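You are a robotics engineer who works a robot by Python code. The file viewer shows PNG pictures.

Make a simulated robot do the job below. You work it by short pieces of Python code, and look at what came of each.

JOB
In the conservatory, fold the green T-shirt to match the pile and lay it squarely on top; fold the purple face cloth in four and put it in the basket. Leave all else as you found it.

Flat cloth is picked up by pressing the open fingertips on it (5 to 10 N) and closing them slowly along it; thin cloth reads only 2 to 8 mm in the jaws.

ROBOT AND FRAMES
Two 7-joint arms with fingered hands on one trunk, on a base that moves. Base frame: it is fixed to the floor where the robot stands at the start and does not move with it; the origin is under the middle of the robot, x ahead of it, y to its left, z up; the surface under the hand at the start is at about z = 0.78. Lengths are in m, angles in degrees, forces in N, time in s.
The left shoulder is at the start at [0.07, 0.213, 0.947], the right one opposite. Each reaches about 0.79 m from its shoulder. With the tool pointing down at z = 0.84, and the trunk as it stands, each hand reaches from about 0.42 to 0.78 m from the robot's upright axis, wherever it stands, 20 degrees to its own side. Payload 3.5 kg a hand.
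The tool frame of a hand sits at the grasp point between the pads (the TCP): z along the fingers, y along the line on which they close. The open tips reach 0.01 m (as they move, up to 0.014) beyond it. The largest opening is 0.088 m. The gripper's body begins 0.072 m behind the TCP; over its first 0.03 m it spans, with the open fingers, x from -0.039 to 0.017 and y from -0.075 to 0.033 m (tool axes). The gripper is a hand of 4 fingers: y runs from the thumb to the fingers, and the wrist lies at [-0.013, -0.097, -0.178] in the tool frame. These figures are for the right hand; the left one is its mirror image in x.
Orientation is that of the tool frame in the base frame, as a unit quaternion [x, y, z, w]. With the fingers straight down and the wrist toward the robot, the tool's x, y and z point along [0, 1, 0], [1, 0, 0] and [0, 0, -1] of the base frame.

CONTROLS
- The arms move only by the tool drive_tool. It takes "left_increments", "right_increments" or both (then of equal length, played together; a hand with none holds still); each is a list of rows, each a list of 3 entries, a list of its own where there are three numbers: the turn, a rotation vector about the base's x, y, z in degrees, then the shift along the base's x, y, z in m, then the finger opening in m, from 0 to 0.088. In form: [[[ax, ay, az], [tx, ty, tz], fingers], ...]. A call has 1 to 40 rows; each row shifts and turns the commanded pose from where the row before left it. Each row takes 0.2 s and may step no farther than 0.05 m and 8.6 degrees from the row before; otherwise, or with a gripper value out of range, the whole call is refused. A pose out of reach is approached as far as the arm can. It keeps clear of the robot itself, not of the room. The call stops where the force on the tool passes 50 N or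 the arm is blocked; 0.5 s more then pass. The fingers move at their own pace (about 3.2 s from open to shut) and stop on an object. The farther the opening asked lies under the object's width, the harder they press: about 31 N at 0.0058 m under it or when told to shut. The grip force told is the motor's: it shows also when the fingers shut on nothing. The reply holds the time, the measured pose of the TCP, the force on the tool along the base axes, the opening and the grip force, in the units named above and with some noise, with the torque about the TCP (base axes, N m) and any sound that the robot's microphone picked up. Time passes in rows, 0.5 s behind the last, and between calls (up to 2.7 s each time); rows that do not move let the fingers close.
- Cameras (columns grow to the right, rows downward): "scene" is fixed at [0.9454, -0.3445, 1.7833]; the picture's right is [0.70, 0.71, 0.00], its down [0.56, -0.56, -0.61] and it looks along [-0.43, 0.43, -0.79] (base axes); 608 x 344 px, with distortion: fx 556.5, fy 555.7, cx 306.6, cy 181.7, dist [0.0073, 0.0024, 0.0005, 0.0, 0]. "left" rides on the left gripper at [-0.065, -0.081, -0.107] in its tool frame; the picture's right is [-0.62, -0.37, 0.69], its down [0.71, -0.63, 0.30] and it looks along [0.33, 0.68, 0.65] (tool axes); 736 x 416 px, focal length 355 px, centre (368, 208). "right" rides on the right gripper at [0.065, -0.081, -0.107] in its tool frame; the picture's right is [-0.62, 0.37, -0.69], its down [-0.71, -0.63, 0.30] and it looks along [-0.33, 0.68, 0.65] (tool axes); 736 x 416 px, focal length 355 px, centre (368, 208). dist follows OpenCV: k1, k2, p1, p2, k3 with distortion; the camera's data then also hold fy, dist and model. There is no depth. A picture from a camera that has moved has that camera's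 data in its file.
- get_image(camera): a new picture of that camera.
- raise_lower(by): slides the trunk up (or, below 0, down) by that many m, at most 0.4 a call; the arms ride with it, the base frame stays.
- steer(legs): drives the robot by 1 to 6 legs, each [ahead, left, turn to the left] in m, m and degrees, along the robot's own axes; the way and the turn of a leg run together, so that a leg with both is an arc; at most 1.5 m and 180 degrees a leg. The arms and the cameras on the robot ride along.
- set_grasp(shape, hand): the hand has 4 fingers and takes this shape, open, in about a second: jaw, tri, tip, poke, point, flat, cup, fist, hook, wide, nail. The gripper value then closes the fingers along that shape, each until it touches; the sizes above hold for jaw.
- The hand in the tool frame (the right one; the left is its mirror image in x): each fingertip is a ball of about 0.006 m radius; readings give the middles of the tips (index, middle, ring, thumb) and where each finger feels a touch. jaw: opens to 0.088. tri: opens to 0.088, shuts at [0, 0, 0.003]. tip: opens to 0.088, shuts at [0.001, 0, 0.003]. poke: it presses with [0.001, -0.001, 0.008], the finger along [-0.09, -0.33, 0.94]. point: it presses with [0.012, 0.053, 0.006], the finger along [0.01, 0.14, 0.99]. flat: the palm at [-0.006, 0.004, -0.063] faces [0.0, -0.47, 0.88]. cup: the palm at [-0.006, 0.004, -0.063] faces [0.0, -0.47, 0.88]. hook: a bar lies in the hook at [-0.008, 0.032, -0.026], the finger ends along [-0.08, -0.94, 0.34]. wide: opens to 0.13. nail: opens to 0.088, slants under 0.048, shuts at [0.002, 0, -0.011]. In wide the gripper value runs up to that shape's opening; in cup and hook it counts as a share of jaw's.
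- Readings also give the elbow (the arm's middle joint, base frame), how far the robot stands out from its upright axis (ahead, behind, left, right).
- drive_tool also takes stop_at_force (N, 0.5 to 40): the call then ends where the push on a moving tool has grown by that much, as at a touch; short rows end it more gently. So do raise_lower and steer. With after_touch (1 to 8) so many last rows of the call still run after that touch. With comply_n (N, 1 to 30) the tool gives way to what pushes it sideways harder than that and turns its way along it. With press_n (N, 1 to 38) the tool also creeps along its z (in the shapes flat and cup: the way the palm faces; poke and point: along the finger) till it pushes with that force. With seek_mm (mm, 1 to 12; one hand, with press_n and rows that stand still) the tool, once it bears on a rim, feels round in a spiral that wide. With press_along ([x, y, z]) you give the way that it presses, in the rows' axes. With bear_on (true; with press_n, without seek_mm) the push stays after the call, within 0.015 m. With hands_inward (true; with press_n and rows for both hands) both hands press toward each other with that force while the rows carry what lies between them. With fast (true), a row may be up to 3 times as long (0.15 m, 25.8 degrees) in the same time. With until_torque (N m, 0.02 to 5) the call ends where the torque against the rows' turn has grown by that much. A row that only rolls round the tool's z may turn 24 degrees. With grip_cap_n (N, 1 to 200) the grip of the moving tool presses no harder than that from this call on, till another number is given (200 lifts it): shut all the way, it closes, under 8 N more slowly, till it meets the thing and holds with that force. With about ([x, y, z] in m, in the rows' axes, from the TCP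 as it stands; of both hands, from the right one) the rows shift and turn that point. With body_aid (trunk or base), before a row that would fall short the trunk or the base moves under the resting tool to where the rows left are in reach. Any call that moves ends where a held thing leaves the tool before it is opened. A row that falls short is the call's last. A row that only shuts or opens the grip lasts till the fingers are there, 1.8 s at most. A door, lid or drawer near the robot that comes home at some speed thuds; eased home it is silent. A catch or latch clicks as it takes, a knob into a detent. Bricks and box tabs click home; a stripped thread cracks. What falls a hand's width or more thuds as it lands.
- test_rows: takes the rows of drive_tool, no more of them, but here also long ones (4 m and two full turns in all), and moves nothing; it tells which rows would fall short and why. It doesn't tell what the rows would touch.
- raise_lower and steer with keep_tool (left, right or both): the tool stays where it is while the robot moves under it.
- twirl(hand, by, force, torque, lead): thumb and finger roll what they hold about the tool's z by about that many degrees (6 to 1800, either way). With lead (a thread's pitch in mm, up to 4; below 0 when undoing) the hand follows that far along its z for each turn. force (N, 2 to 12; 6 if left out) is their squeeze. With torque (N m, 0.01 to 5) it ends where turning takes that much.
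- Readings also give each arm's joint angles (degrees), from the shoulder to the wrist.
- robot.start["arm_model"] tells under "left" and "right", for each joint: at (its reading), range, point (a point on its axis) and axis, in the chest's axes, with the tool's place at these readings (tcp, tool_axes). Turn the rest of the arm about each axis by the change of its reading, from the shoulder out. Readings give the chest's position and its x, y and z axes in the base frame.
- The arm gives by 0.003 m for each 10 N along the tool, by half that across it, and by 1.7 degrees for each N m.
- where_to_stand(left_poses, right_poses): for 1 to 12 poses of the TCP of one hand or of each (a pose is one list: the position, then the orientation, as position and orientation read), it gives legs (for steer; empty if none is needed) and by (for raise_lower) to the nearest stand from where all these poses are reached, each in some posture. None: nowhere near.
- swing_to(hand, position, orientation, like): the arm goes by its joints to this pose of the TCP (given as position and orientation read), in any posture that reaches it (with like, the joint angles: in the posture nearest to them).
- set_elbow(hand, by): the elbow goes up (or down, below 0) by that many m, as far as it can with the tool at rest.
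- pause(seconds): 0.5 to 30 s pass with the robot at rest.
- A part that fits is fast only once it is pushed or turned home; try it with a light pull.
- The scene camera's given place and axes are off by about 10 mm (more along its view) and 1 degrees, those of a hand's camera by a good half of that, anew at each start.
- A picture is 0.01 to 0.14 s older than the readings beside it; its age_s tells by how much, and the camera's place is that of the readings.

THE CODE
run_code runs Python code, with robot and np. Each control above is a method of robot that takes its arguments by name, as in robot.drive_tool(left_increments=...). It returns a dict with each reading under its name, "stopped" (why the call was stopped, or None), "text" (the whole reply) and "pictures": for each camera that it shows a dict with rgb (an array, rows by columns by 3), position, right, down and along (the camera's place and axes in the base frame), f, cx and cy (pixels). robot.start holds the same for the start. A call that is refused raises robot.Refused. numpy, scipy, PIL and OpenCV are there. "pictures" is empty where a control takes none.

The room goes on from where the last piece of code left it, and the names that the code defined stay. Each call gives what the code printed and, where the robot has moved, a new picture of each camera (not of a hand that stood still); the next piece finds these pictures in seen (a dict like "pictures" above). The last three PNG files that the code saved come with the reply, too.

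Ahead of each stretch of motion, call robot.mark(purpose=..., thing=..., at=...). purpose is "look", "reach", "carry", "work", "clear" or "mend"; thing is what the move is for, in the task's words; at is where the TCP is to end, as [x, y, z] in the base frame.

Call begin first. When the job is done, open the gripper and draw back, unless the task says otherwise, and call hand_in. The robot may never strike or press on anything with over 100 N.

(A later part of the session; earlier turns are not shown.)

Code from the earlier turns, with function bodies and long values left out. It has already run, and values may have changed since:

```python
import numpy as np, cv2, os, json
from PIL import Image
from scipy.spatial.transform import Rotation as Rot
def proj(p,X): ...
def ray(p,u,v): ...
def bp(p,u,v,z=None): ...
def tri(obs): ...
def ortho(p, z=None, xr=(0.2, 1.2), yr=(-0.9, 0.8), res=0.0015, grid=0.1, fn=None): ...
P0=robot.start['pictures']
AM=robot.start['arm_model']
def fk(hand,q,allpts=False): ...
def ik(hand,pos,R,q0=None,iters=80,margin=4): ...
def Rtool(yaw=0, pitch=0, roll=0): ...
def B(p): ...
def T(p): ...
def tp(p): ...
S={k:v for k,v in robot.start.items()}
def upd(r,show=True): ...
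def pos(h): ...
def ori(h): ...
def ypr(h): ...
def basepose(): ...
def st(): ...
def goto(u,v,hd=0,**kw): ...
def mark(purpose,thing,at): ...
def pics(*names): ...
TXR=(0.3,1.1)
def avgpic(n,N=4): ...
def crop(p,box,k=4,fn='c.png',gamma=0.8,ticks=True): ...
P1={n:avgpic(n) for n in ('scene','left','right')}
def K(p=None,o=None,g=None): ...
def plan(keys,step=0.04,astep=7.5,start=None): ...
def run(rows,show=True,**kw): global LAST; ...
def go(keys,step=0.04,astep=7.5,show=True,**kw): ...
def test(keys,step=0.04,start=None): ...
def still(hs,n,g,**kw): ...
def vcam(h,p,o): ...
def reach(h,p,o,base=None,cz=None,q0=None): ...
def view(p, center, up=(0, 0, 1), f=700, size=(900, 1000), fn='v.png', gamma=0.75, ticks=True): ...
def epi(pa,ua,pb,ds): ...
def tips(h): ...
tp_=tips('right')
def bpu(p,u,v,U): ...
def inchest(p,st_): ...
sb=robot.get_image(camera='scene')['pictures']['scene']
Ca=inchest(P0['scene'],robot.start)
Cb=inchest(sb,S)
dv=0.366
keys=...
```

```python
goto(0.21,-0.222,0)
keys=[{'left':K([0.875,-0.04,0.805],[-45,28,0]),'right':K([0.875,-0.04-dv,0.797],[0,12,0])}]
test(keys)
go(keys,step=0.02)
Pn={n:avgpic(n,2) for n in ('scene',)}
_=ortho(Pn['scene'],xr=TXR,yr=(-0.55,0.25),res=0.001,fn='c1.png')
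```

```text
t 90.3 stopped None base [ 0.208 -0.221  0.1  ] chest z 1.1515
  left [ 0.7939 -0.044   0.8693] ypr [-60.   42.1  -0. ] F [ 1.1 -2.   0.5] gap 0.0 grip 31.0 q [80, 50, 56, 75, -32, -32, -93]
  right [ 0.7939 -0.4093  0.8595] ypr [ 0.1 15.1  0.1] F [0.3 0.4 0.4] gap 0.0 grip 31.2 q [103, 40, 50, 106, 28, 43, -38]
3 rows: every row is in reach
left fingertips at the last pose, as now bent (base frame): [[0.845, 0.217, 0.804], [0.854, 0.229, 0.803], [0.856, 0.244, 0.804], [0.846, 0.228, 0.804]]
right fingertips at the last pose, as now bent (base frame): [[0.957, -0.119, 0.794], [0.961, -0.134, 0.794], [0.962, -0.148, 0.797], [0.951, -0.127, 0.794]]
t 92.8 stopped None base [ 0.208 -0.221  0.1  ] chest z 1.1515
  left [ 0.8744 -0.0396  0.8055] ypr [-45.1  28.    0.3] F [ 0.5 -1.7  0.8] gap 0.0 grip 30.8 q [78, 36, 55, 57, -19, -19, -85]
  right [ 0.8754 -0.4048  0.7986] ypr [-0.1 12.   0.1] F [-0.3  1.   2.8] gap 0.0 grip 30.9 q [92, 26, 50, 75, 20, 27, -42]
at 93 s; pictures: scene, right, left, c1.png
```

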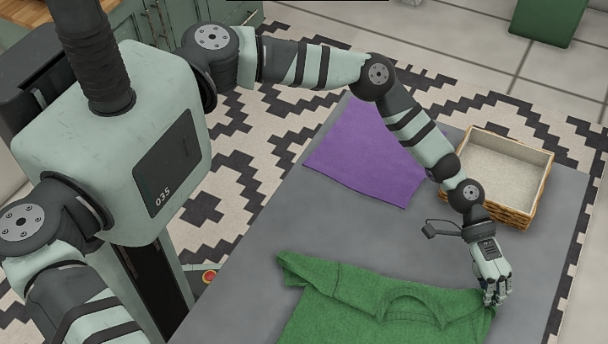

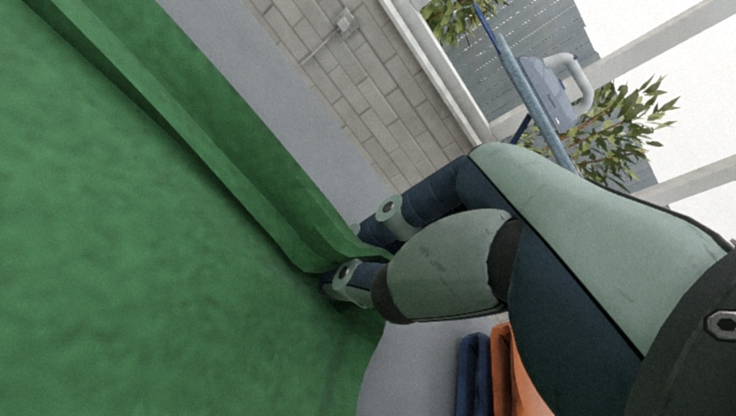

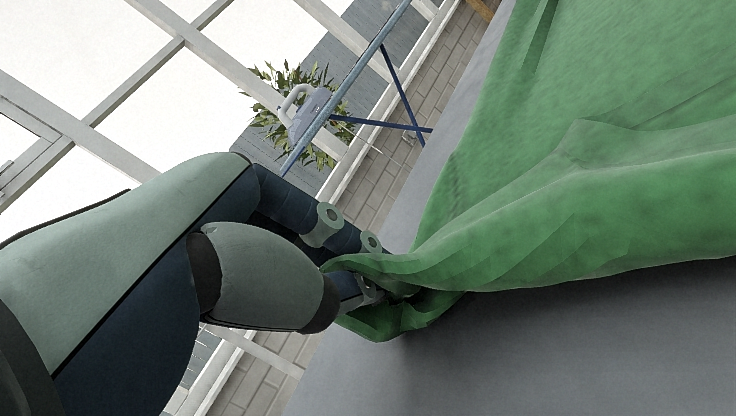

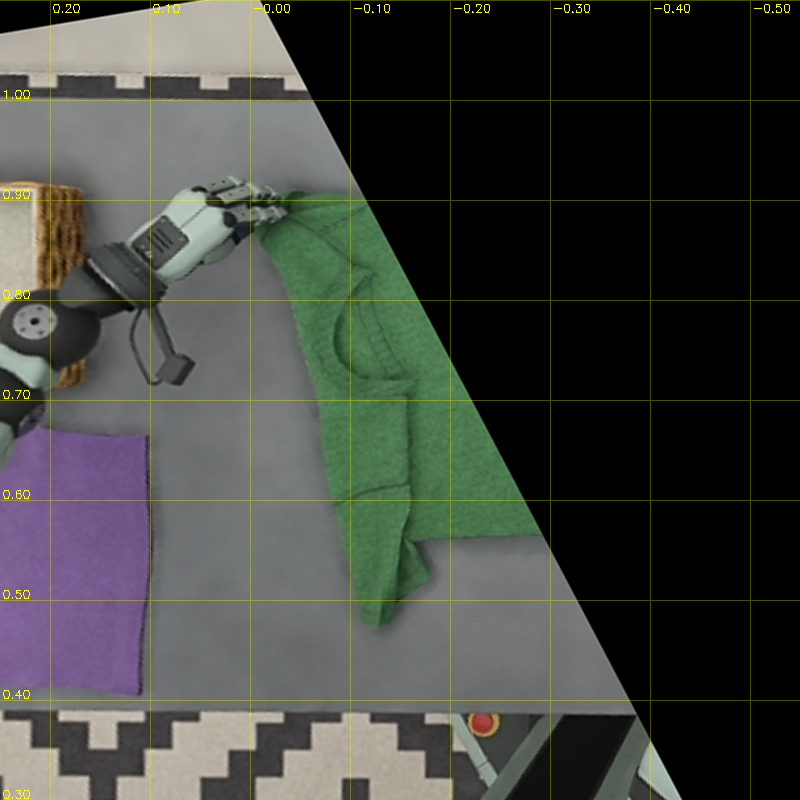

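```python
mark('clear','green T-shirt',[0.74,-0.03,1.08])
still(['left'],1,0.05,show=False)
keys=[{'left':K([0.86,-0.01,0.87],[-40,22,0],0.05)},{'left':K([0.72,-0.03,1.10],[0,-5,0],0.05)}]
test(keys)
go(keys,step=0.04)
ZT=0.787
Pn={n:avgpic(n,3) for n in ('scene','left')}
_=ortho(Pn['scene'],xr=(0.35,1.1),yr=(-0.35,0.25),res=0.0008,fn='c1.png')
_=ortho(Pn['left'],xr=(0.35,1.1),yr=(-0.55,0.25),res=0.0008,fn='c2.png')
```

```text
10 rows: every row is in reach
left fingertips at the last pose, as now bent (base frame): [[0.726, 0.19, 1.095], [0.722, 0.203, 1.095], [0.718, 0.217, 1.097], [0.665, 0.176, 1.101]]
t 96.9 stopped None base [ 0.208 -0.221  0.1  ] chest z 1.152
  left [ 0.7194 -0.0307  1.1003] ypr [ 0.  -5.1 -0.2] F [-0.2  0.1 -0.3] gap 0.0493 grip 0.1 q [143, 37, 58, 107, 67, -11, -23]
  right [ 0.8749 -0.4059  0.7977] ypr [-0.1 12.   0.1] F [0.1 0.6 2. ] gap 0.0 grip 30.9 q [92, 26, 50, 75, 20, 27, -42]
at 97 s; pictures: scene, left, c1.png, c2.png
```

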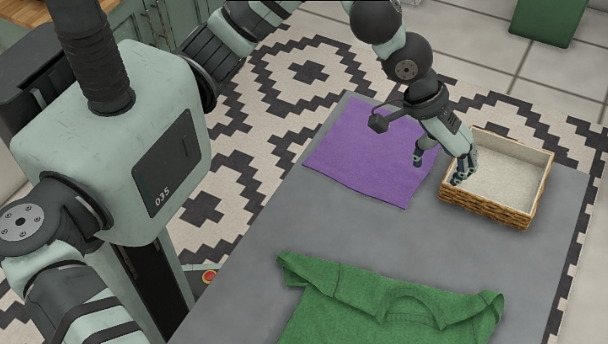

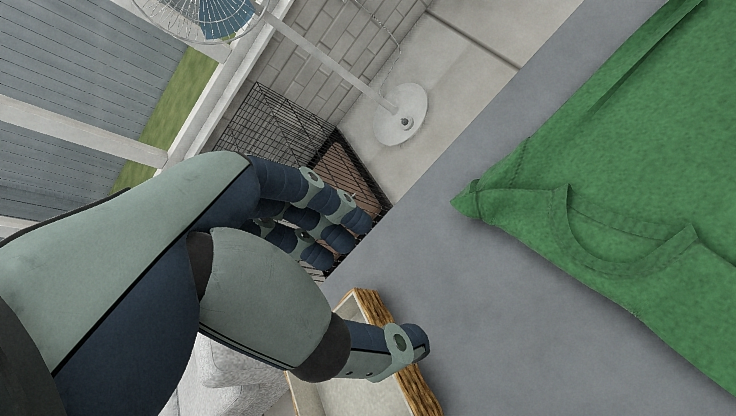

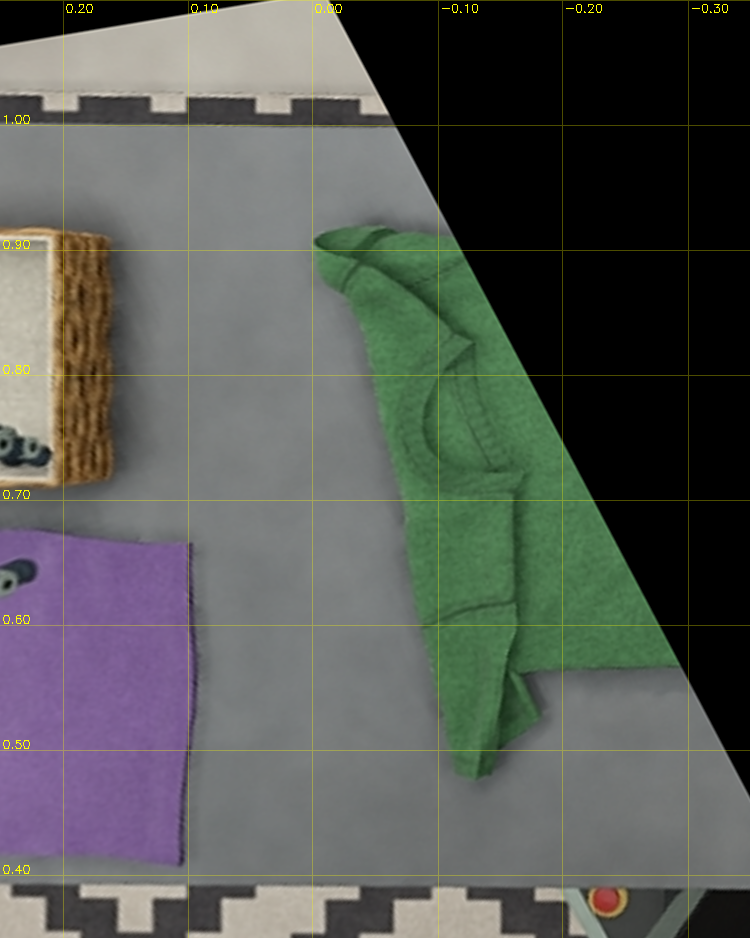

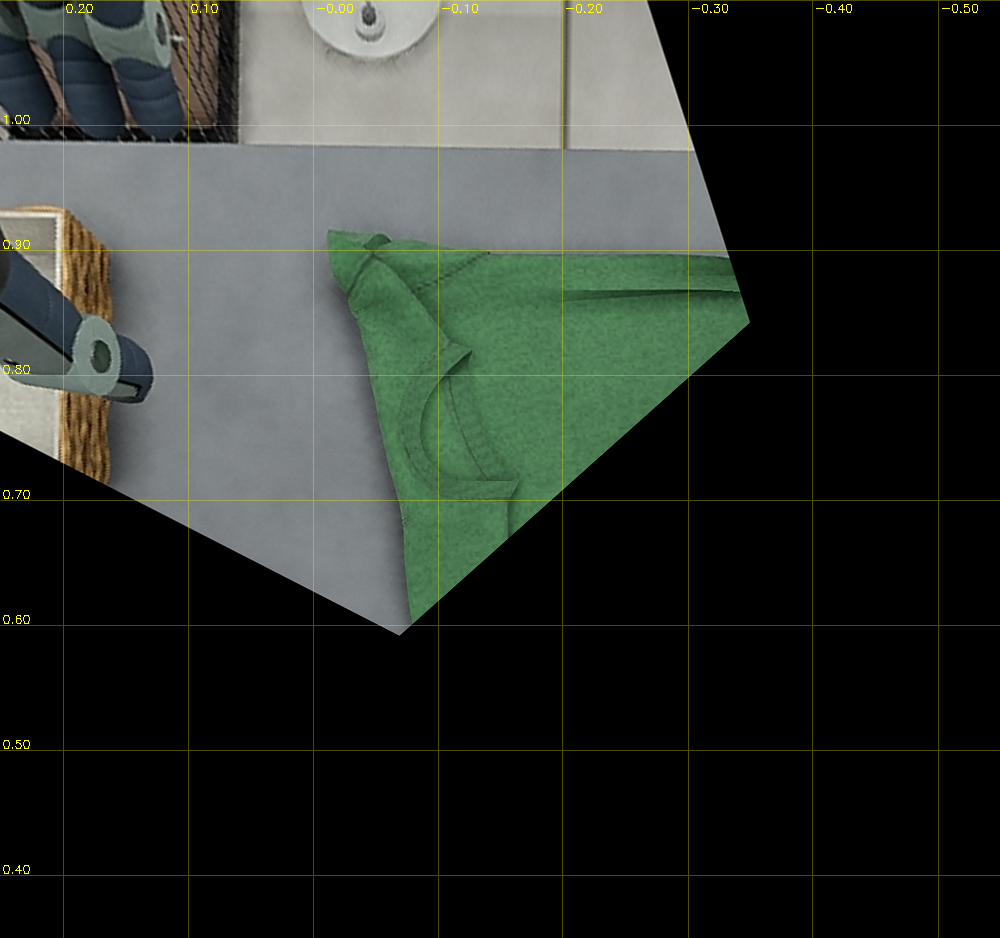

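```python
crop(Pn['left'],(430,120,736,400),4,'c1.png',gamma=0.7)
crop(Pn['scene'],(260,235,520,344),5,'c2.png',gamma=0.8)
```

```text
at 97 s; pictures: c1.png, c2.png
```

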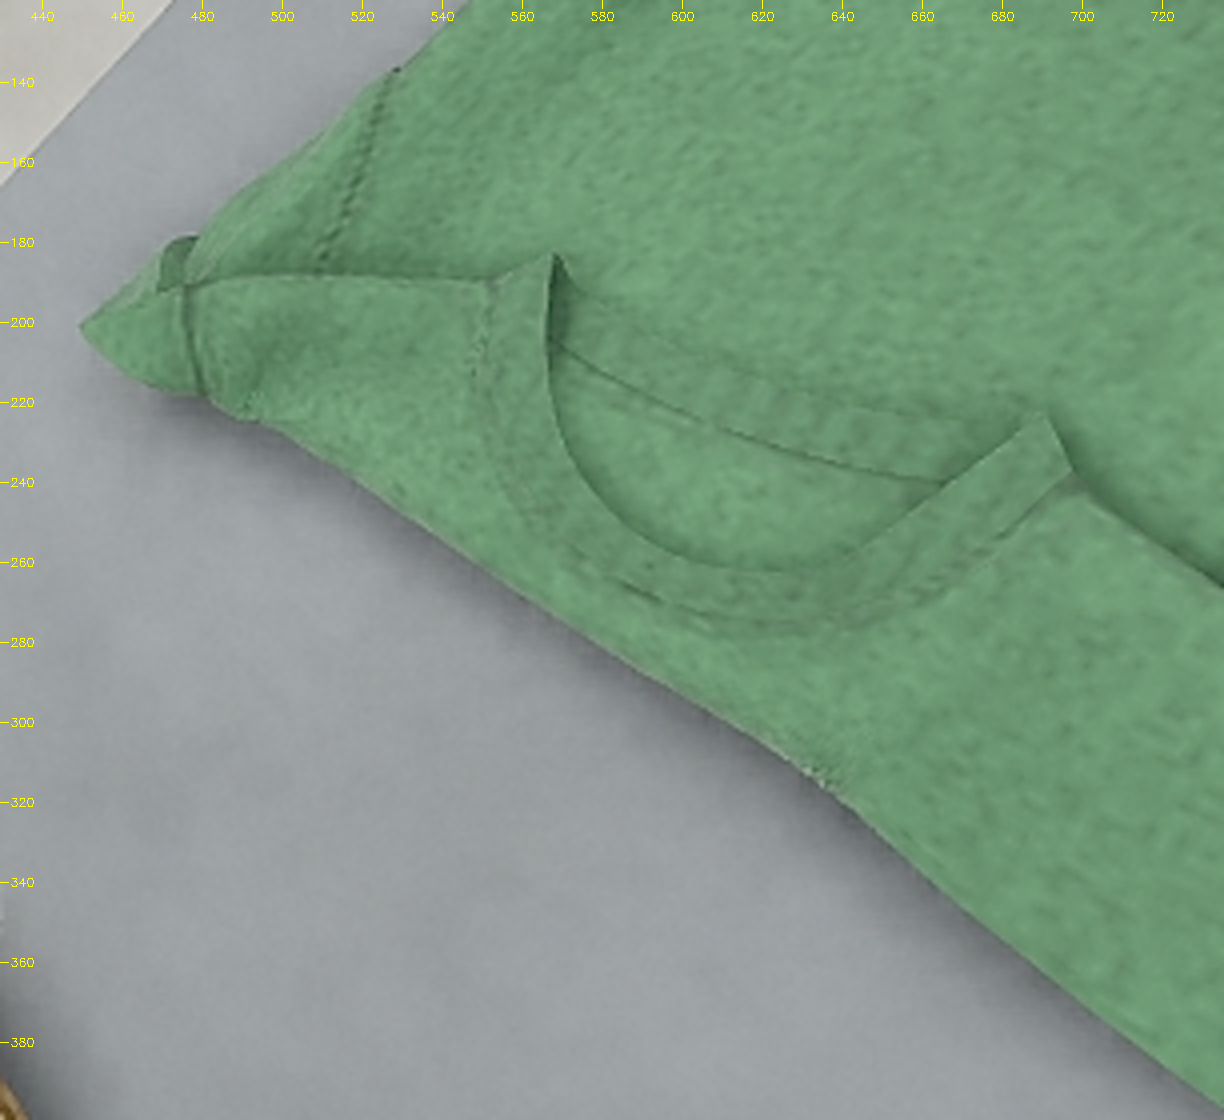

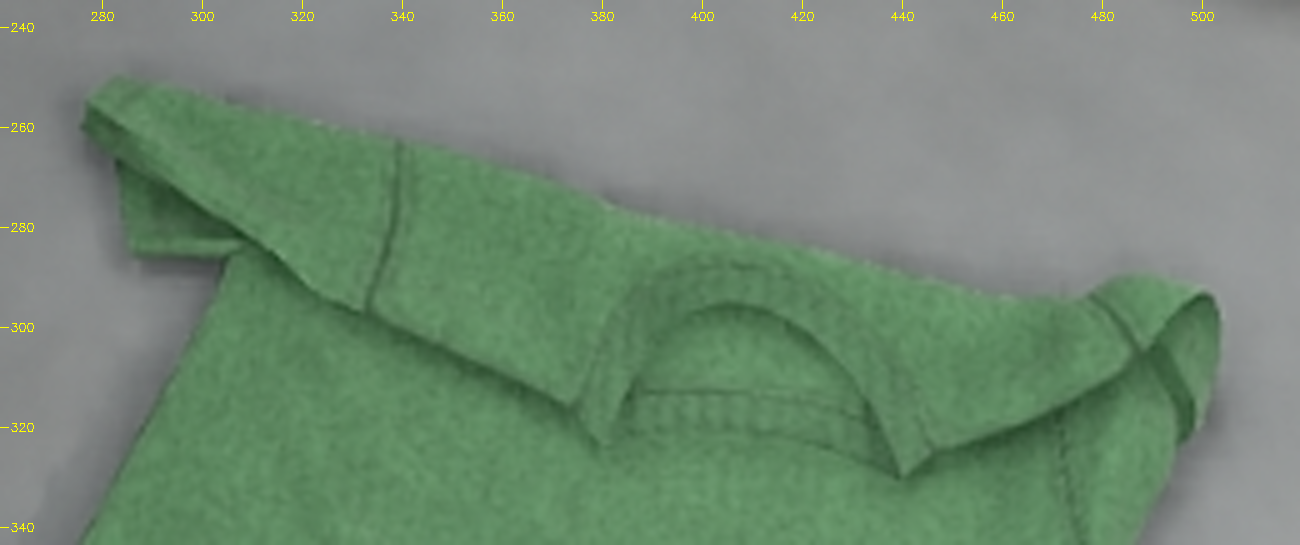

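```python
lp,sc=Pn['left'],Pn['scene']
for nm,a,b in [('neck2',(690.5,222),(380,324)),('neck2 seam',(697,238),(375,316)),('neck1',(568,183),(440,330)),('neck1 seam',(552,190),(446,325)),('back collar x',(667,240),(386.5,312.5)),('back seam',(510,187),(471.5,317)),('sh1',(476,191),(488,304)),('tip',(449.5,201),(501,293))]:
    X,e=tri([(lp,*a),(sc,*b)]);print(nm,X.round(3),np.round(e,4))
X,e=tri([(P1['left'],424.5,316.5),(sc,405,209)]);print('purple corner',X.round(3),e)
X,e=tri([(P1['left'],424.5,316.5),(tp(P0['left']),335,286.5)]);print('purple corner',X.round(3),e)
```

```text
neck2 [ 0.72  -0.166  0.776] [0.0024 0.0024]
neck2 seam [ 0.706 -0.158  0.781] [0.0021 0.0021]
neck1 [ 0.825 -0.126  0.78 ] [0.0023 0.0023]
neck1 seam [ 0.832 -0.11   0.777] [0.0016 0.0016]
back collar x [ 0.721 -0.141  0.779] [0.0038 0.0038]
back seam [ 0.868 -0.079  0.789] [0.0032 0.0032]
sh1 [ 0.887 -0.049  0.807] [0.0024 0.0024]
tip [ 0.903 -0.016  0.81 ] [0.0016 0.0016]
purple corner [0.664 0.112 0.767] [0.0009190438858682297, 0.0009190438858680604]
purple corner [0.655 0.102 0.783] [0.0005828772641333345, 0.0005828772641332474]
at 97 s; pictures: none, as the robot has not moved
```

```python
print(S['left_fingertips'],S['right_fingertips'])
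print(bp(lp,697,238,0.796).round(3),bp(lp,735,266,0.796).round(3),bp(lp,690.5,222,0.796).round(3), bp(lp,630,312,0.8).round(3),bp(lp,735,394,0.8).round(3),bp(lp,500,225,0.8).round(3))
keys=[{'left':K([0.685,-0.12,0.93],[-65,0,0],0.036)},{'left':K([0.68,-0.143,0.818],[-88,0,0],0.036),'step':0.03}]
test(keys)
mark('reach','green T-shirt',[0.68,-0.143,0.797])
go(keys)
print(S['left_fingertips'])
```

```text
[[-0.0055, 0.0311, 0.0031], [0.0094, 0.0313, 0.0031], [0.0229, 0.0305, 0.0006], [0.0, -0.0319, 0.0022]] [[0.0059, 0.0024, 0.0029], [-0.0103, 0.0011, 0.0051], [-0.0231, -0.0005, 0.0007], [-0.0008, -0.0069, 0.0031]]
[ 0.702 -0.156  0.796] [ 0.67  -0.155  0.796] [ 0.714 -0.164  0.796] [ 0.686 -0.072  0.8  ] [ 0.604 -0.081  0.8  ] [ 0.833 -0.042  0.8  ]
13 rows: every row is in reach
left fingertips at the last pose, as now bent (base frame): [[0.697, 0.036, 0.815], [0.71, 0.041, 0.815], [0.724, 0.045, 0.817], [0.681, 0.097, 0.816]]
t 100.7 stopped None base [ 0.208 -0.221  0.1  ] chest z 1.1517
  left [ 0.6801 -0.1424  0.8187] ypr [-88.1  -0.   -0.2] F [-0.2 -0.  -0.2] gap 0.0361 grip 0.0 q [101, 31, 48, 96, 18, -20, -107]
  right [ 0.875  -0.4058  0.7977] ypr [-0.1 12.   0.1] F [-0.1  0.3  2.1] gap 0.0 grip 30.6 q [92, 26, 50, 75, 20, 27, -42]
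[[-0.0053, 0.0239, 0.0032], [0.0091, 0.0239, 0.0032], [0.0235, 0.0255, 0.0012], [-0.0007, -0.0237, 0.0021]]
at 101 s; pictures: scene, left
```

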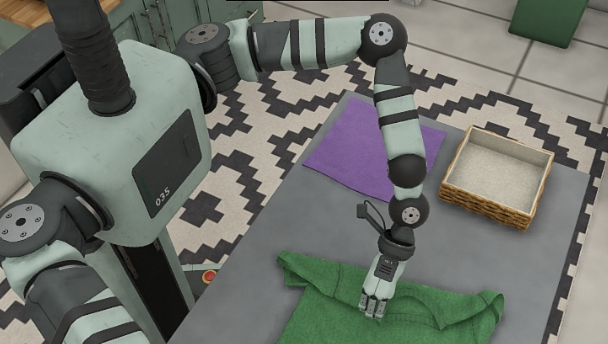

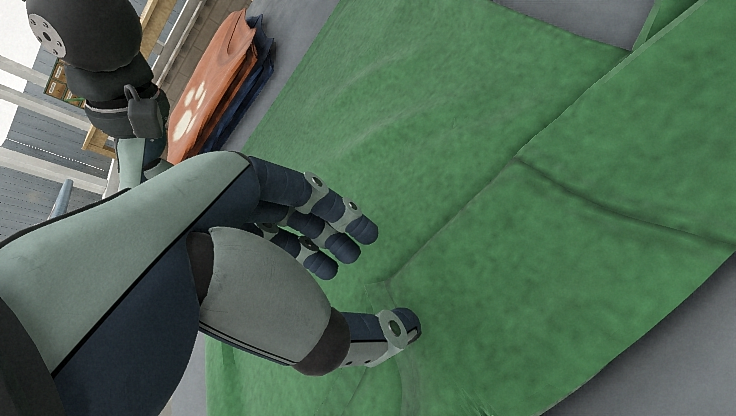

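```python
lp2=avgpic('left',3)
crop(lp2,(300,180,540,416),4,'c1.png',gamma=0.7)
_=ortho(lp2,z=0.79,xr=(0.45,0.85),yr=(-0.55,0.05),res=0.0006,grid=0.05,fn='c2.png')
for nm,a,b in [('neck2 seam',(697,238),(386,281)),('neck2',(690.5,222),(364,283))]:
    X,e=tri([(lp,*a),(lp2,*b)]);print(nm,X.round(4),np.round(e,4))
print(tips('left').round(4),proj(lp2,tips('left'))[0].round())
```

```text
neck2 seam [ 0.701  -0.1598  0.7831] [0.0029 0.0029]
neck2 [ 0.7138 -0.1677  0.7846] [0.0032 0.0032]
[[ 0.6756 -0.1665  0.8155]
 [ 0.69   -0.166   0.8154]
 [ 0.7045 -0.1671  0.8174]
 [ 0.6786 -0.1187  0.8166]] [[369. 230.]
 [350. 251.]
 [328. 268.]
 [406. 324.]]
at 101 s; pictures: c1.png, c2.png
```

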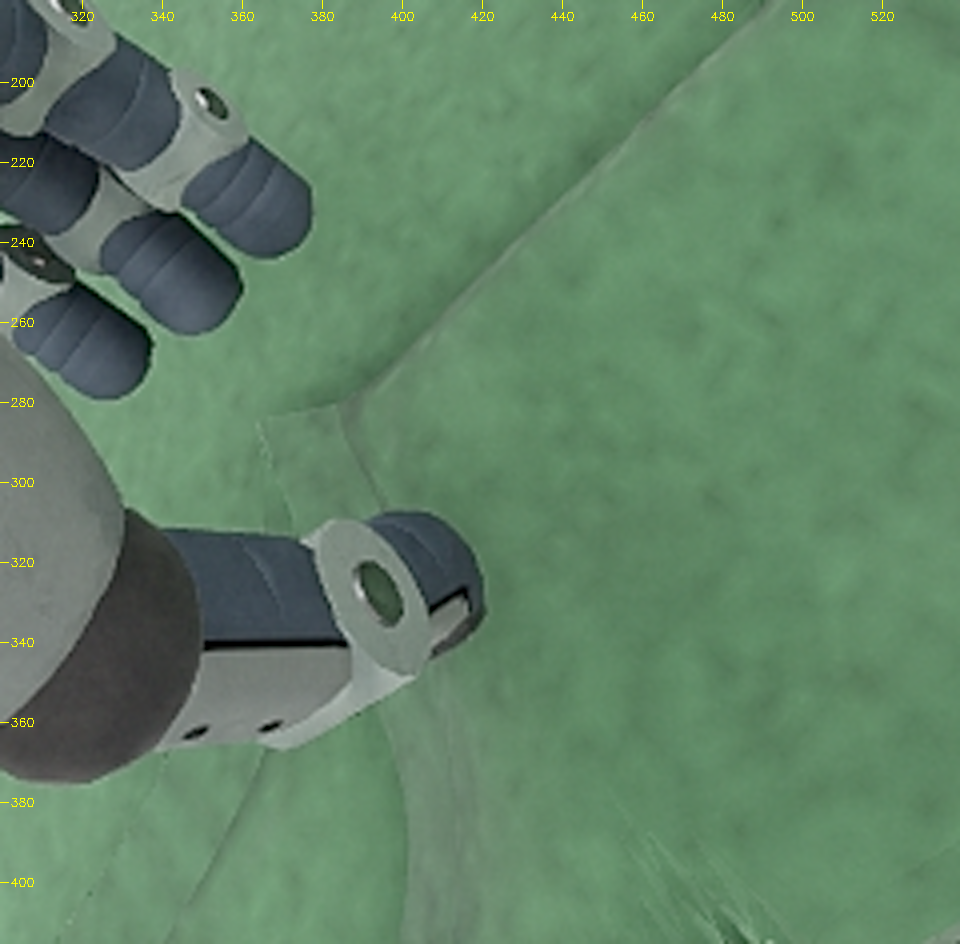

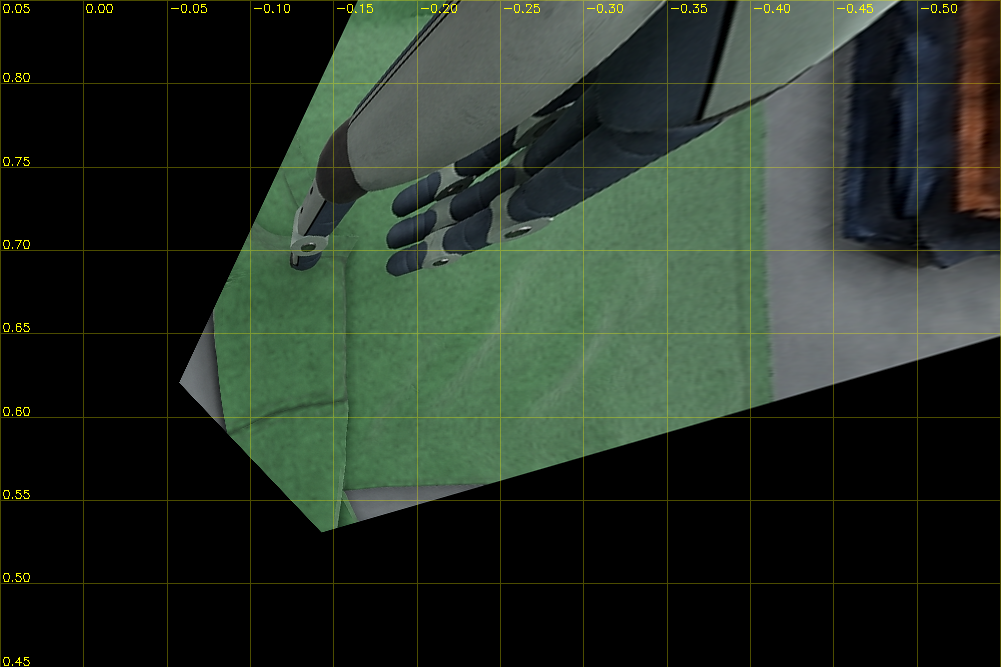

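```python
def row(d=(0,0,0),g=0.0,w=(0,0,0)): return [B(w).tolist(),B(d).tolist(),float(g)]
r=run({'left_increments':[row((0,-0.001,-0.006),0.036)]*2+[row((0,0,-0.002),0.036)]*13},stop_at_force=1.5)
print(r['text'][:700])
```

```text
t 104.0 stopped stopped in row 13 (left hand): the force on the tool changed by as much as was asked; the commanded pose now lies on the row's line, as far along as the tool got base [ 0.208 -0.221  0.1  ] chest z 1.1516
  left [ 0.6804 -0.1449  0.7886] ypr [-88.2  -0.2  -0.2] F [ 0.1 -0.1  0.6] gap 0.0361 grip 0.1 q [97, 29, 47, 92, 16, -19, -108]
  right [ 0.8749 -0.4058  0.7977] ypr [-0.1 12.   0.1] F [-0.   0.2  2.1] gap 0.0 grip 31.5 q [92, 26, 50, 75, 20, 27, -42]
t: 104.0
left_position: [0.6926, 0.0652, 0.7886]
left_orientation: [0.986, 0.167, -0.002, -0.001]
left_force: [0.1, -0.1, 0.6]
left_torque: [0.03, 0.01, 0.0]
left_finger_gap: 0.0361
left_finger_force: 0.1
left_shape: jaw
left_fingertips: [[-0.0053, 0.0239, 0.0032], [0.0091, 0.0239, 0.0032], [0.0235, 0.0255, 0.0012], [-0.0001, -0.0255, 0.0023]]
left_joint angles: [97.2, 29.4, 47.0, 92.4, 15.5, -19.2, -108.5]
left_elbow: [0.4869, 0.277, 1.1601]
right_position: [0.9562, -0.1256, 0.7977]
right_orientation: [0.589, 0.801, 0.085, 0.061]
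right_force: [-0.1, 0.2, 2.1]
right_torque: [0.01, 0.04, 0.02]
right_finger_gap: 0.0
right_finger_force: 31.5
right_shape: jaw
right_fingertips: [[0.0055, 0.0015,
at 104 s; pictures: scene, left
```

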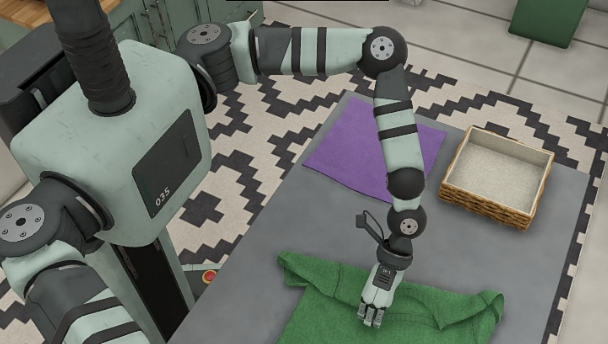

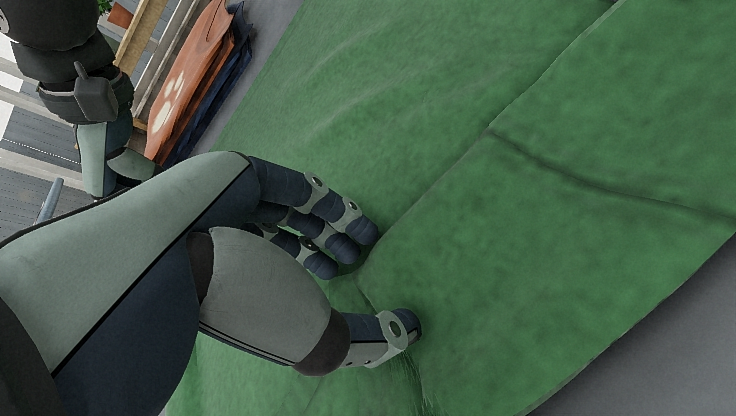

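```python
ZT=0.78
run({'left_increments':[row((0,0,0.003),0.036),row(g=0.0),row(g=0.0)]})
mark('work','green T-shirt',[0.655,0.005,0.80])
go([{'left':K([0.677,-0.125,0.835],[-88,0,0]),'n':3}])
```

```text
t 106.8 stopped None base [ 0.208 -0.221  0.1  ] chest z 1.1517
  left [ 0.6804 -0.1448  0.7911] ypr [-88.2  -0.   -0.2] F [0.1 0.2 1.1] gap 0.0 grip 31.0 q [98, 30, 47, 93, 16, -19, -108]
  right [ 0.8749 -0.4059  0.7977] ypr [-0.1 12.   0.1] F [-0.   0.3  1.8] gap 0.0 grip 30.7 q [92, 26, 50, 75, 20, 27, -42]
t 108.0 stopped None base [ 0.208 -0.221  0.1  ] chest z 1.1516
  left [ 0.6768 -0.1246  0.8354] ypr [-87.8   0.3   0.3] F [-0.  -0.1 -0.1] gap 0.0 grip 31.3 q [105, 35, 46, 99, 18, -21, -107]
  right [ 0.8749 -0.4059  0.7977] ypr [-0.2 12.   0.2] F [-0.1  0.3  2.1] gap 0.0 grip 31.3 q [92, 26, 50, 75, 20, 27, -42]
at 108 s; pictures: scene, left
```

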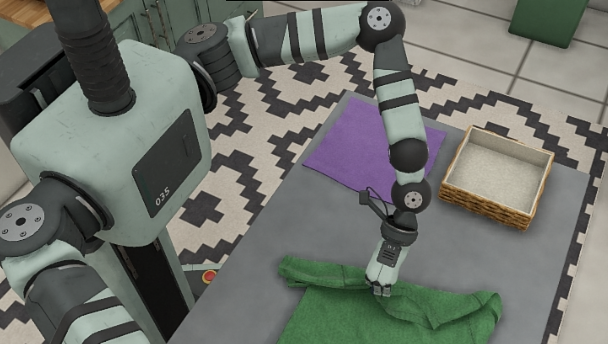

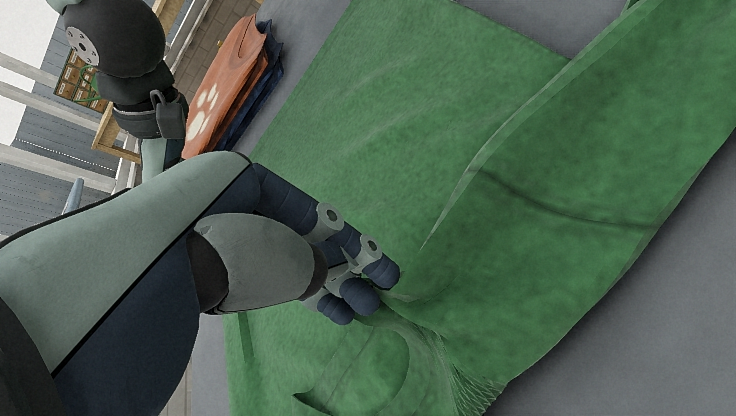

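```python
keys=[{'left':K([0.666,-0.06,0.848],[-85,12,0]),'n':3},{'left':K([0.655,0.012,0.803],[-80,25,0]),'n':4}]
test(keys);go(keys)
sc=avgpic('scene',2);_=ortho(sc,z=0.785,xr=(0.35,1.1),yr=(-0.35,0.25),res=0.0008,fn='c1.png')
```

```text
7 rows: every row is in reach
left fingertips at the last pose, as now bent (base frame): [[0.616, 0.206, 0.8], [0.626, 0.217, 0.8], [0.642, 0.219, 0.802], [0.628, 0.197, 0.812]]
t 112.0 stopped None base [ 0.208 -0.221  0.1  ] chest z 1.152
  left [0.6548 0.0124 0.8025] ypr [-79.9  25.1   0. ] F [ 0.6 -0.3  0.1] gap 0.0 grip 3.2 q [90, 62, 45, 89, -5, -45, -121]
  right [ 0.8749 -0.4048  0.7981] ypr [-0.1 12.  -0. ] F [ 0.2 -0.2  0.9] gap 0.0 grip 31.4 q [92, 26, 50, 75, 20, 27, -42]
at 112 s; pictures: scene, left, c1.png
```

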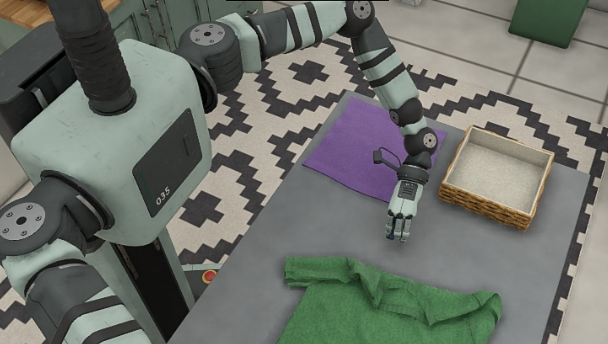

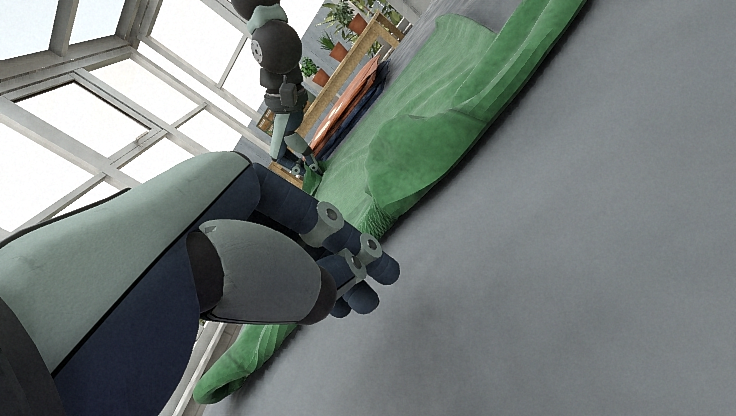

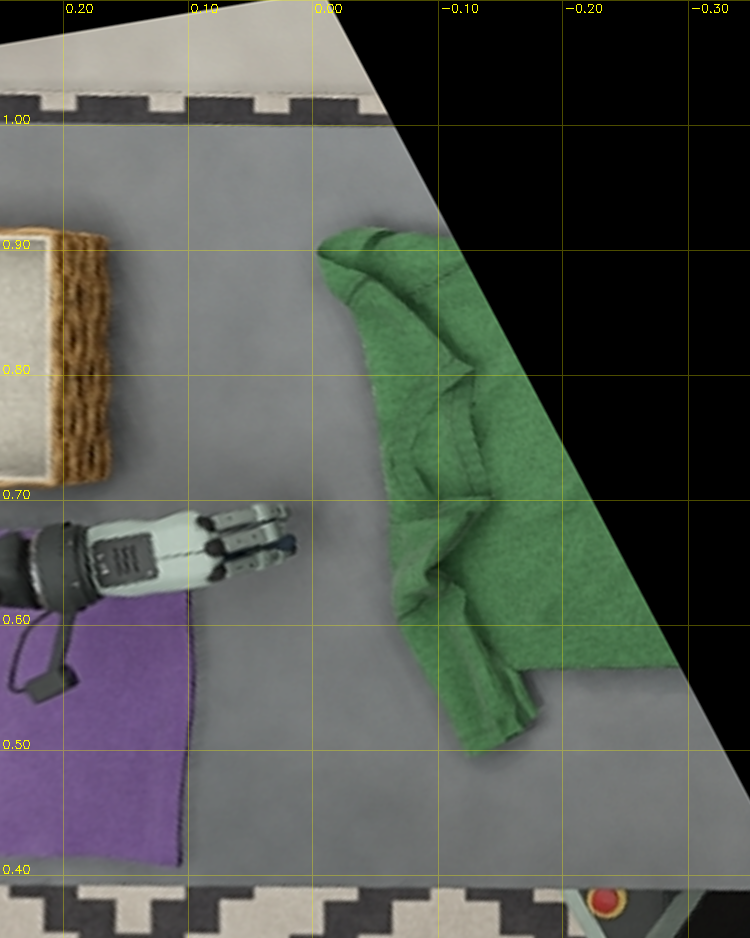

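```python
print(LAST['text'])
lp3=avgpic('left',2)
crop(lp3,(260,90,520,340),4,'c1.png',gamma=0.7)
crop(avgpic('scene',6),(270,235,520,344),5,'c2.png',gamma=0.8)
```

```text
t: 112.0
left_position: [0.6211, 0.2076, 0.8025]
left_orientation: [0.948, 0.232, 0.052, 0.211]
left_force: [0.7, -0.1, 0.1]
left_torque: [0.02, 0.07, -0.08]
left_finger_gap: 0.0
left_finger_force: 3.2
left_shape: jaw
left_fingertips: [[-0.0063, -0.0015, 0.0018], [0.0093, -0.0056, -0.0017], [0.0235, 0.0034, 0.0004], [0.0011, 0.0112, -0.0041]]
left_joint angles: [89.6, 62.1, 44.6, 89.2, -5.0, -44.7, -121.3]
left_elbow: [0.343, 0.362, 1.124]
right_position: [0.9559, -0.1246, 0.7981]
right_orientation: [0.589, 0.801, 0.084, 0.062]
right_force: [0.2, -0.1, 0.9]
right_torque: [0.01, 0.04, 0.01]
right_finger_gap: 0.0
right_finger_force: 31.4
right_shape: jaw
right_fingertips: [[0.0055, 0.0015, 0.0038], [-0.0103, 0.0011, 0.0051], [-0.0231, -0.0005, 0.0007], [-0.0008, -0.0069, 0.0031]]
right_joint angles: [92.0, 26.1, 49.5, 74.7, 20.3, 27.1, -42.4]
right_elbow: [0.6928, -0.3531, 1.137]
left joints allow a turn about the tool's z of: [120.0, -340.0]
trunk travel left (down, up): [-0.709, 0.131]
robot x, y, heading: [0.2642, -0.1486, 17.5]
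stands out: [0.69, 0.26, 0.54, 0.4]
chest position: [0.2704, -0.146, 1.152]
chest axes: [[0.9538, 0.3006, -0.0035], [-0.3006, 0.9538, -0.0011], [0.003, 0.0021, 1.0]]
at 112 s; pictures: c1.png, c2.png
```

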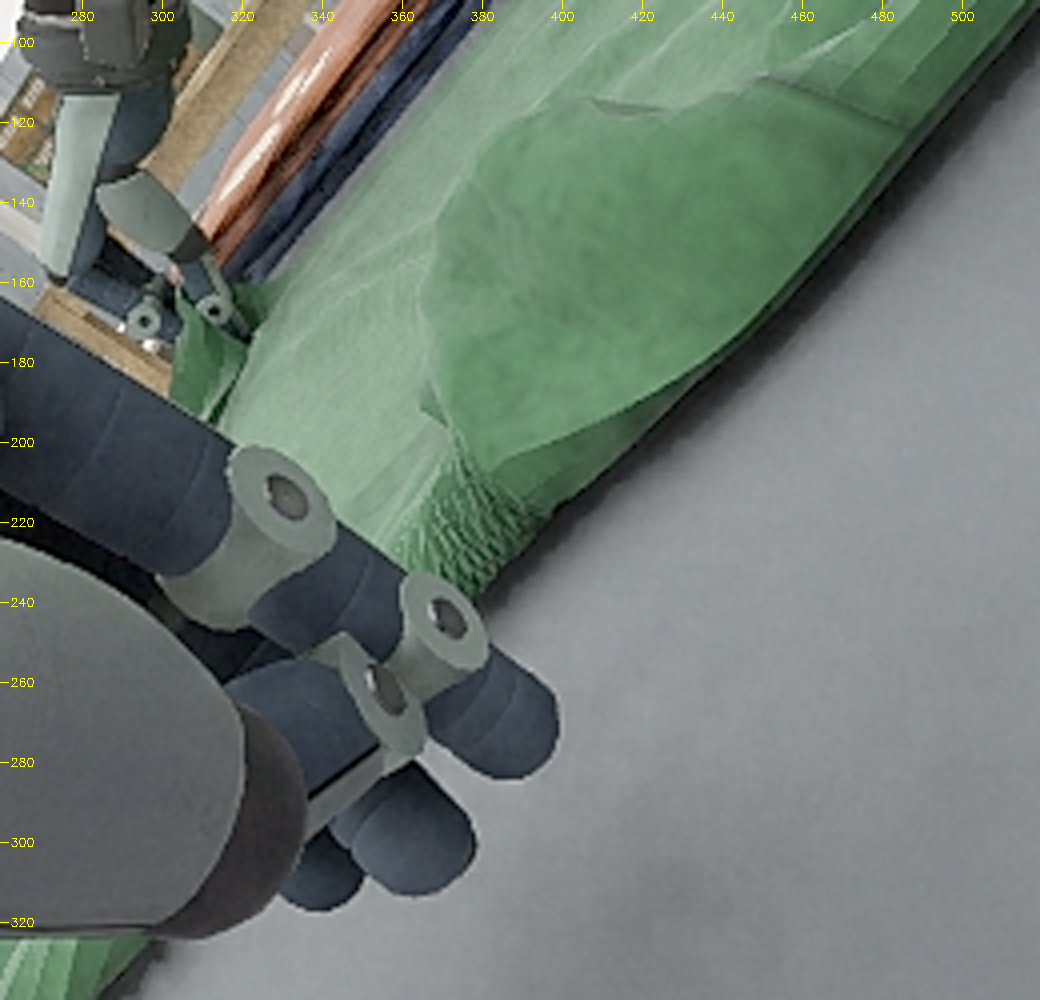

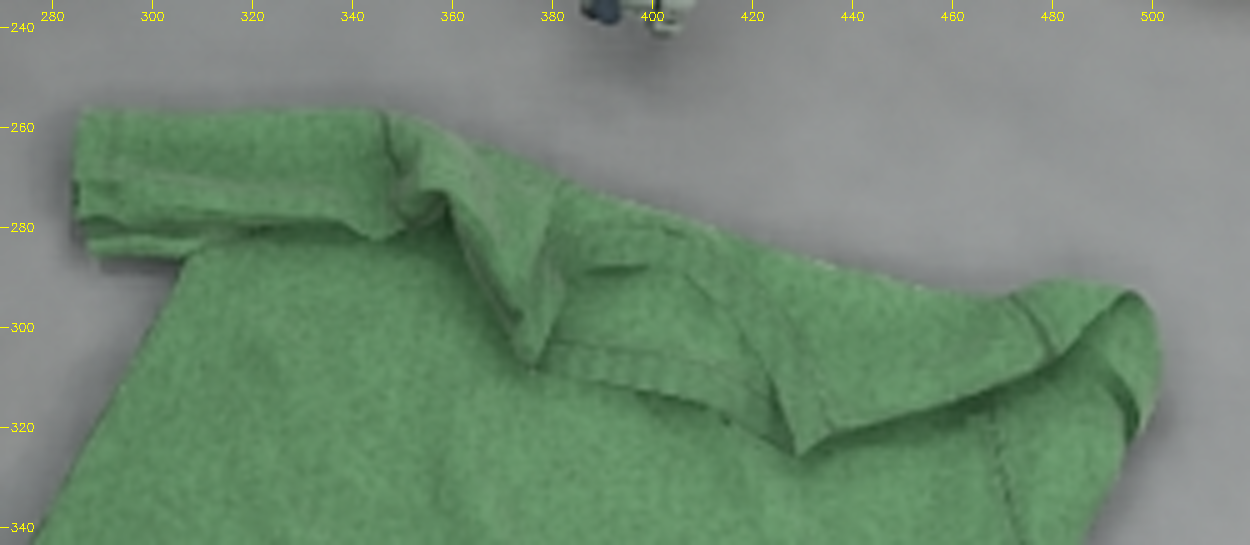

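```python
from scipy.optimize import least_squares
sc0=tp(P0['scene'])
# earlier fingertip sightings (turned back to raw pixels) and table points seen by the hand cameras
VSc=view(sc0,[0.58,-0.2,1.1],f=3000,fn=None)
def raw(V,p,uv): return proj(p,V['position']+ray(V,*uv))[0]
C3=[(tp_[3],raw(VSc,sc0,(122,668))),(tp_[0],raw(VSc,sc0,(442,765))),
    (np.array([0.657,0.103,0.783]),np.array([405,209.])),(np.array([0.714,-0.166,0.787]),np.array([380,324.])),
    (bp(lp,568,183,0.79),np.array([440,330.])),(bp(lp2,516,157,0.788),np.array([333,297.])),(bp(lp2,634,50,0.784),np.array([306,284.]))]
def adj(p,x):
    q=dict(p);R=Rot.from_rotvec(x[:3]).as_matrix()
    for k in ('right','down','along'): q[k]=R@p[k]
    q['position']=p['position']+x[3:];return q
def res(x): 
    q=adj(sc0,x); return np.r_[np.concatenate([(proj(q,X)[0]-uv)/1.5 for X,uv in C3]),x[:3]/0.017,x[3:]/0.012]
sol=least_squares(res,np.zeros(6));XS=sol.x;print(XS.round(4),(res(XS)[:-6]*1.5).round(1),(res(np.zeros(6))[:-6]*1.5).round(1))
def scene(N=3): return adj(avgpic('scene',N),XS)
sc=scene(4)
for nm,a,b in [('peak',(408,114),(359,273)),('peak2',(384,121),(364,280)),('seam',(486,122),(346.5,258)),('seamtop',(449,108),(350,274))]:
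    X,e=tri([(lp3,*a),(sc,*b)]);print(nm,X.round(3),np.round(e,4))
for a in [(384,121),(366,160),(395,114),(440,113)]: print(a);print(epi(lp3,a,sc,np.arange(0.19,0.29,0.02)))
_=ortho(sc,z=0.79,xr=(0.45,0.95),yr=(-0.25,0.1),res=0.0005,grid=0.05,fn='c1.png')
```

```text
[-0.0038 -0.0024 -0.0002 -0.011   0.0039  0.0076] [-0.3 -1.  -0.5  0.2 -0.4  0.6  0.3 -0.5  0.3  0.1 -0.3 -0.6  0.7  1.4] [-5.6 -6.3 -6.  -5.3 -3.7 -2.1 -3.5 -3.7 -3.4 -3.2 -4.1 -3.7 -3.  -1.7]
peak [ 0.631 -0.1    0.809] [0.0068 0.0068]
peak2 [ 0.647 -0.113  0.815] [0.0062 0.0062]
seam [ 0.594 -0.066  0.783] [0.0019 0.0019]
seamtop [ 0.612 -0.101  0.791] [0.0073 0.0073]
(384, 121)
[[  0.624  -0.06    0.827 362.    251.   ]
 [  0.63   -0.079   0.823 360.    260.   ]
 [  0.636  -0.097   0.819 359.    270.   ]
 [  0.642  -0.116   0.815 358.    280.   ]
 [  0.647  -0.135   0.811 356.    290.   ]]
(366, 160)
[[  0.644  -0.051   0.822 373.    253.   ]
 [  0.652  -0.069   0.818 372.    262.   ]
 [  0.66   -0.087   0.813 372.    272.   ]
 [  0.668  -0.105   0.809 372.    282.   ]
 [  0.676  -0.123   0.804 372.    292.   ]]
(395, 114)
[[  0.618  -0.061   0.824 359.    250.   ]
 [  0.623  -0.08    0.82  357.    260.   ]
 [  0.628  -0.099   0.816 355.    270.   ]
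 [  0.633  -0.118   0.812 353.    279.   ]
 [  0.639  -0.137   0.808 351.    289.   ]]
(440, 113)
[[  0.603  -0.06    0.807 351.    251.   ]
 [  0.606  -0.079   0.801 349.    261.   ]
 [  0.61   -0.098   0.795 346.    270.   ]
 [  0.613  -0.116   0.789 344.    280.   ]
 [  0.617  -0.135   0.783 341.    289.   ]]
at 112 s; pictures: c1.png
```

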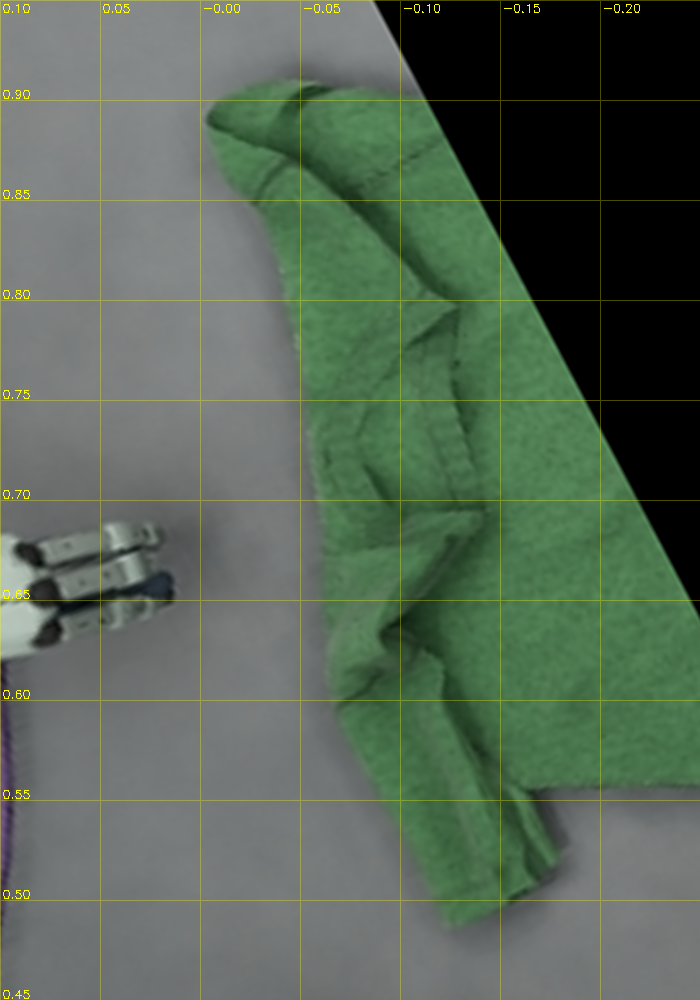

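```python
keys=[{'left':K([0.652,-0.05,0.86],[-92,10,0],0.052),'n':3},{'left':K([0.65,-0.116,0.845],[-102,0,0]),'n':3},{'left':K([0.65,-0.118,0.796],[-102,0,0]),'n':3}]
test(keys)
mark('mend','green T-shirt',[0.65,-0.118,0.796])
go(keys)
Pa=pics('left');Image.fromarray(Pa['left']['rgb']).save('c1.png')
still(['left'],2,0.0,grip_cap_n=12);print(S['left_fingertips'])
```

```text
9 rows: every row is in reach
left fingertips at the last pose, as now bent (base frame): [[0.649, 0.082, 0.794], [0.664, 0.088, 0.798], [0.68, 0.08, 0.796], [0.658, 0.069, 0.8]]
t 114.3 stopped None base [ 0.208 -0.221  0.1  ] chest z 1.1503
  left [ 0.6495 -0.1187  0.7956] ypr [-101.8   -0.1   -0.2] F [-0.1 -0.1  0.1] gap 0.0531 grip 0.0 q [102, 31, 41, 96, 15, -27, -119]
  right [ 0.8749 -0.4055  0.7982] ypr [-0.1 12.   0.1] F [ 0.  -0.2  1.1] gap 0.0 grip 30.4 q [92, 26, 50, 75, 21, 27, -42]
t 117.5 stopped None base [ 0.208 -0.221  0.1  ] chest z 1.1502
  left [ 0.6494 -0.1187  0.7963] ypr [-101.8   -0.1   -0.2] F [ 0.4 -0.5  0.5] gap 0.0 grip 11.9 q [102, 31, 41, 96, 15, -27, -119]
  right [ 0.8748 -0.4056  0.7983] ypr [-0.1 12.   0.1] F [ 0.1 -0.   1. ] gap 0.0 grip 31.1 q [92, 26, 50, 75, 20, 27, -42]
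[[-0.0068, 0.0026, 0.004], [0.0108, 0.0009, 0.0037], [0.0235, -0.0009, 0.0014], [0.0008, -0.007, 0.0043]]
at 118 s; pictures: scene, left, c1.png
```

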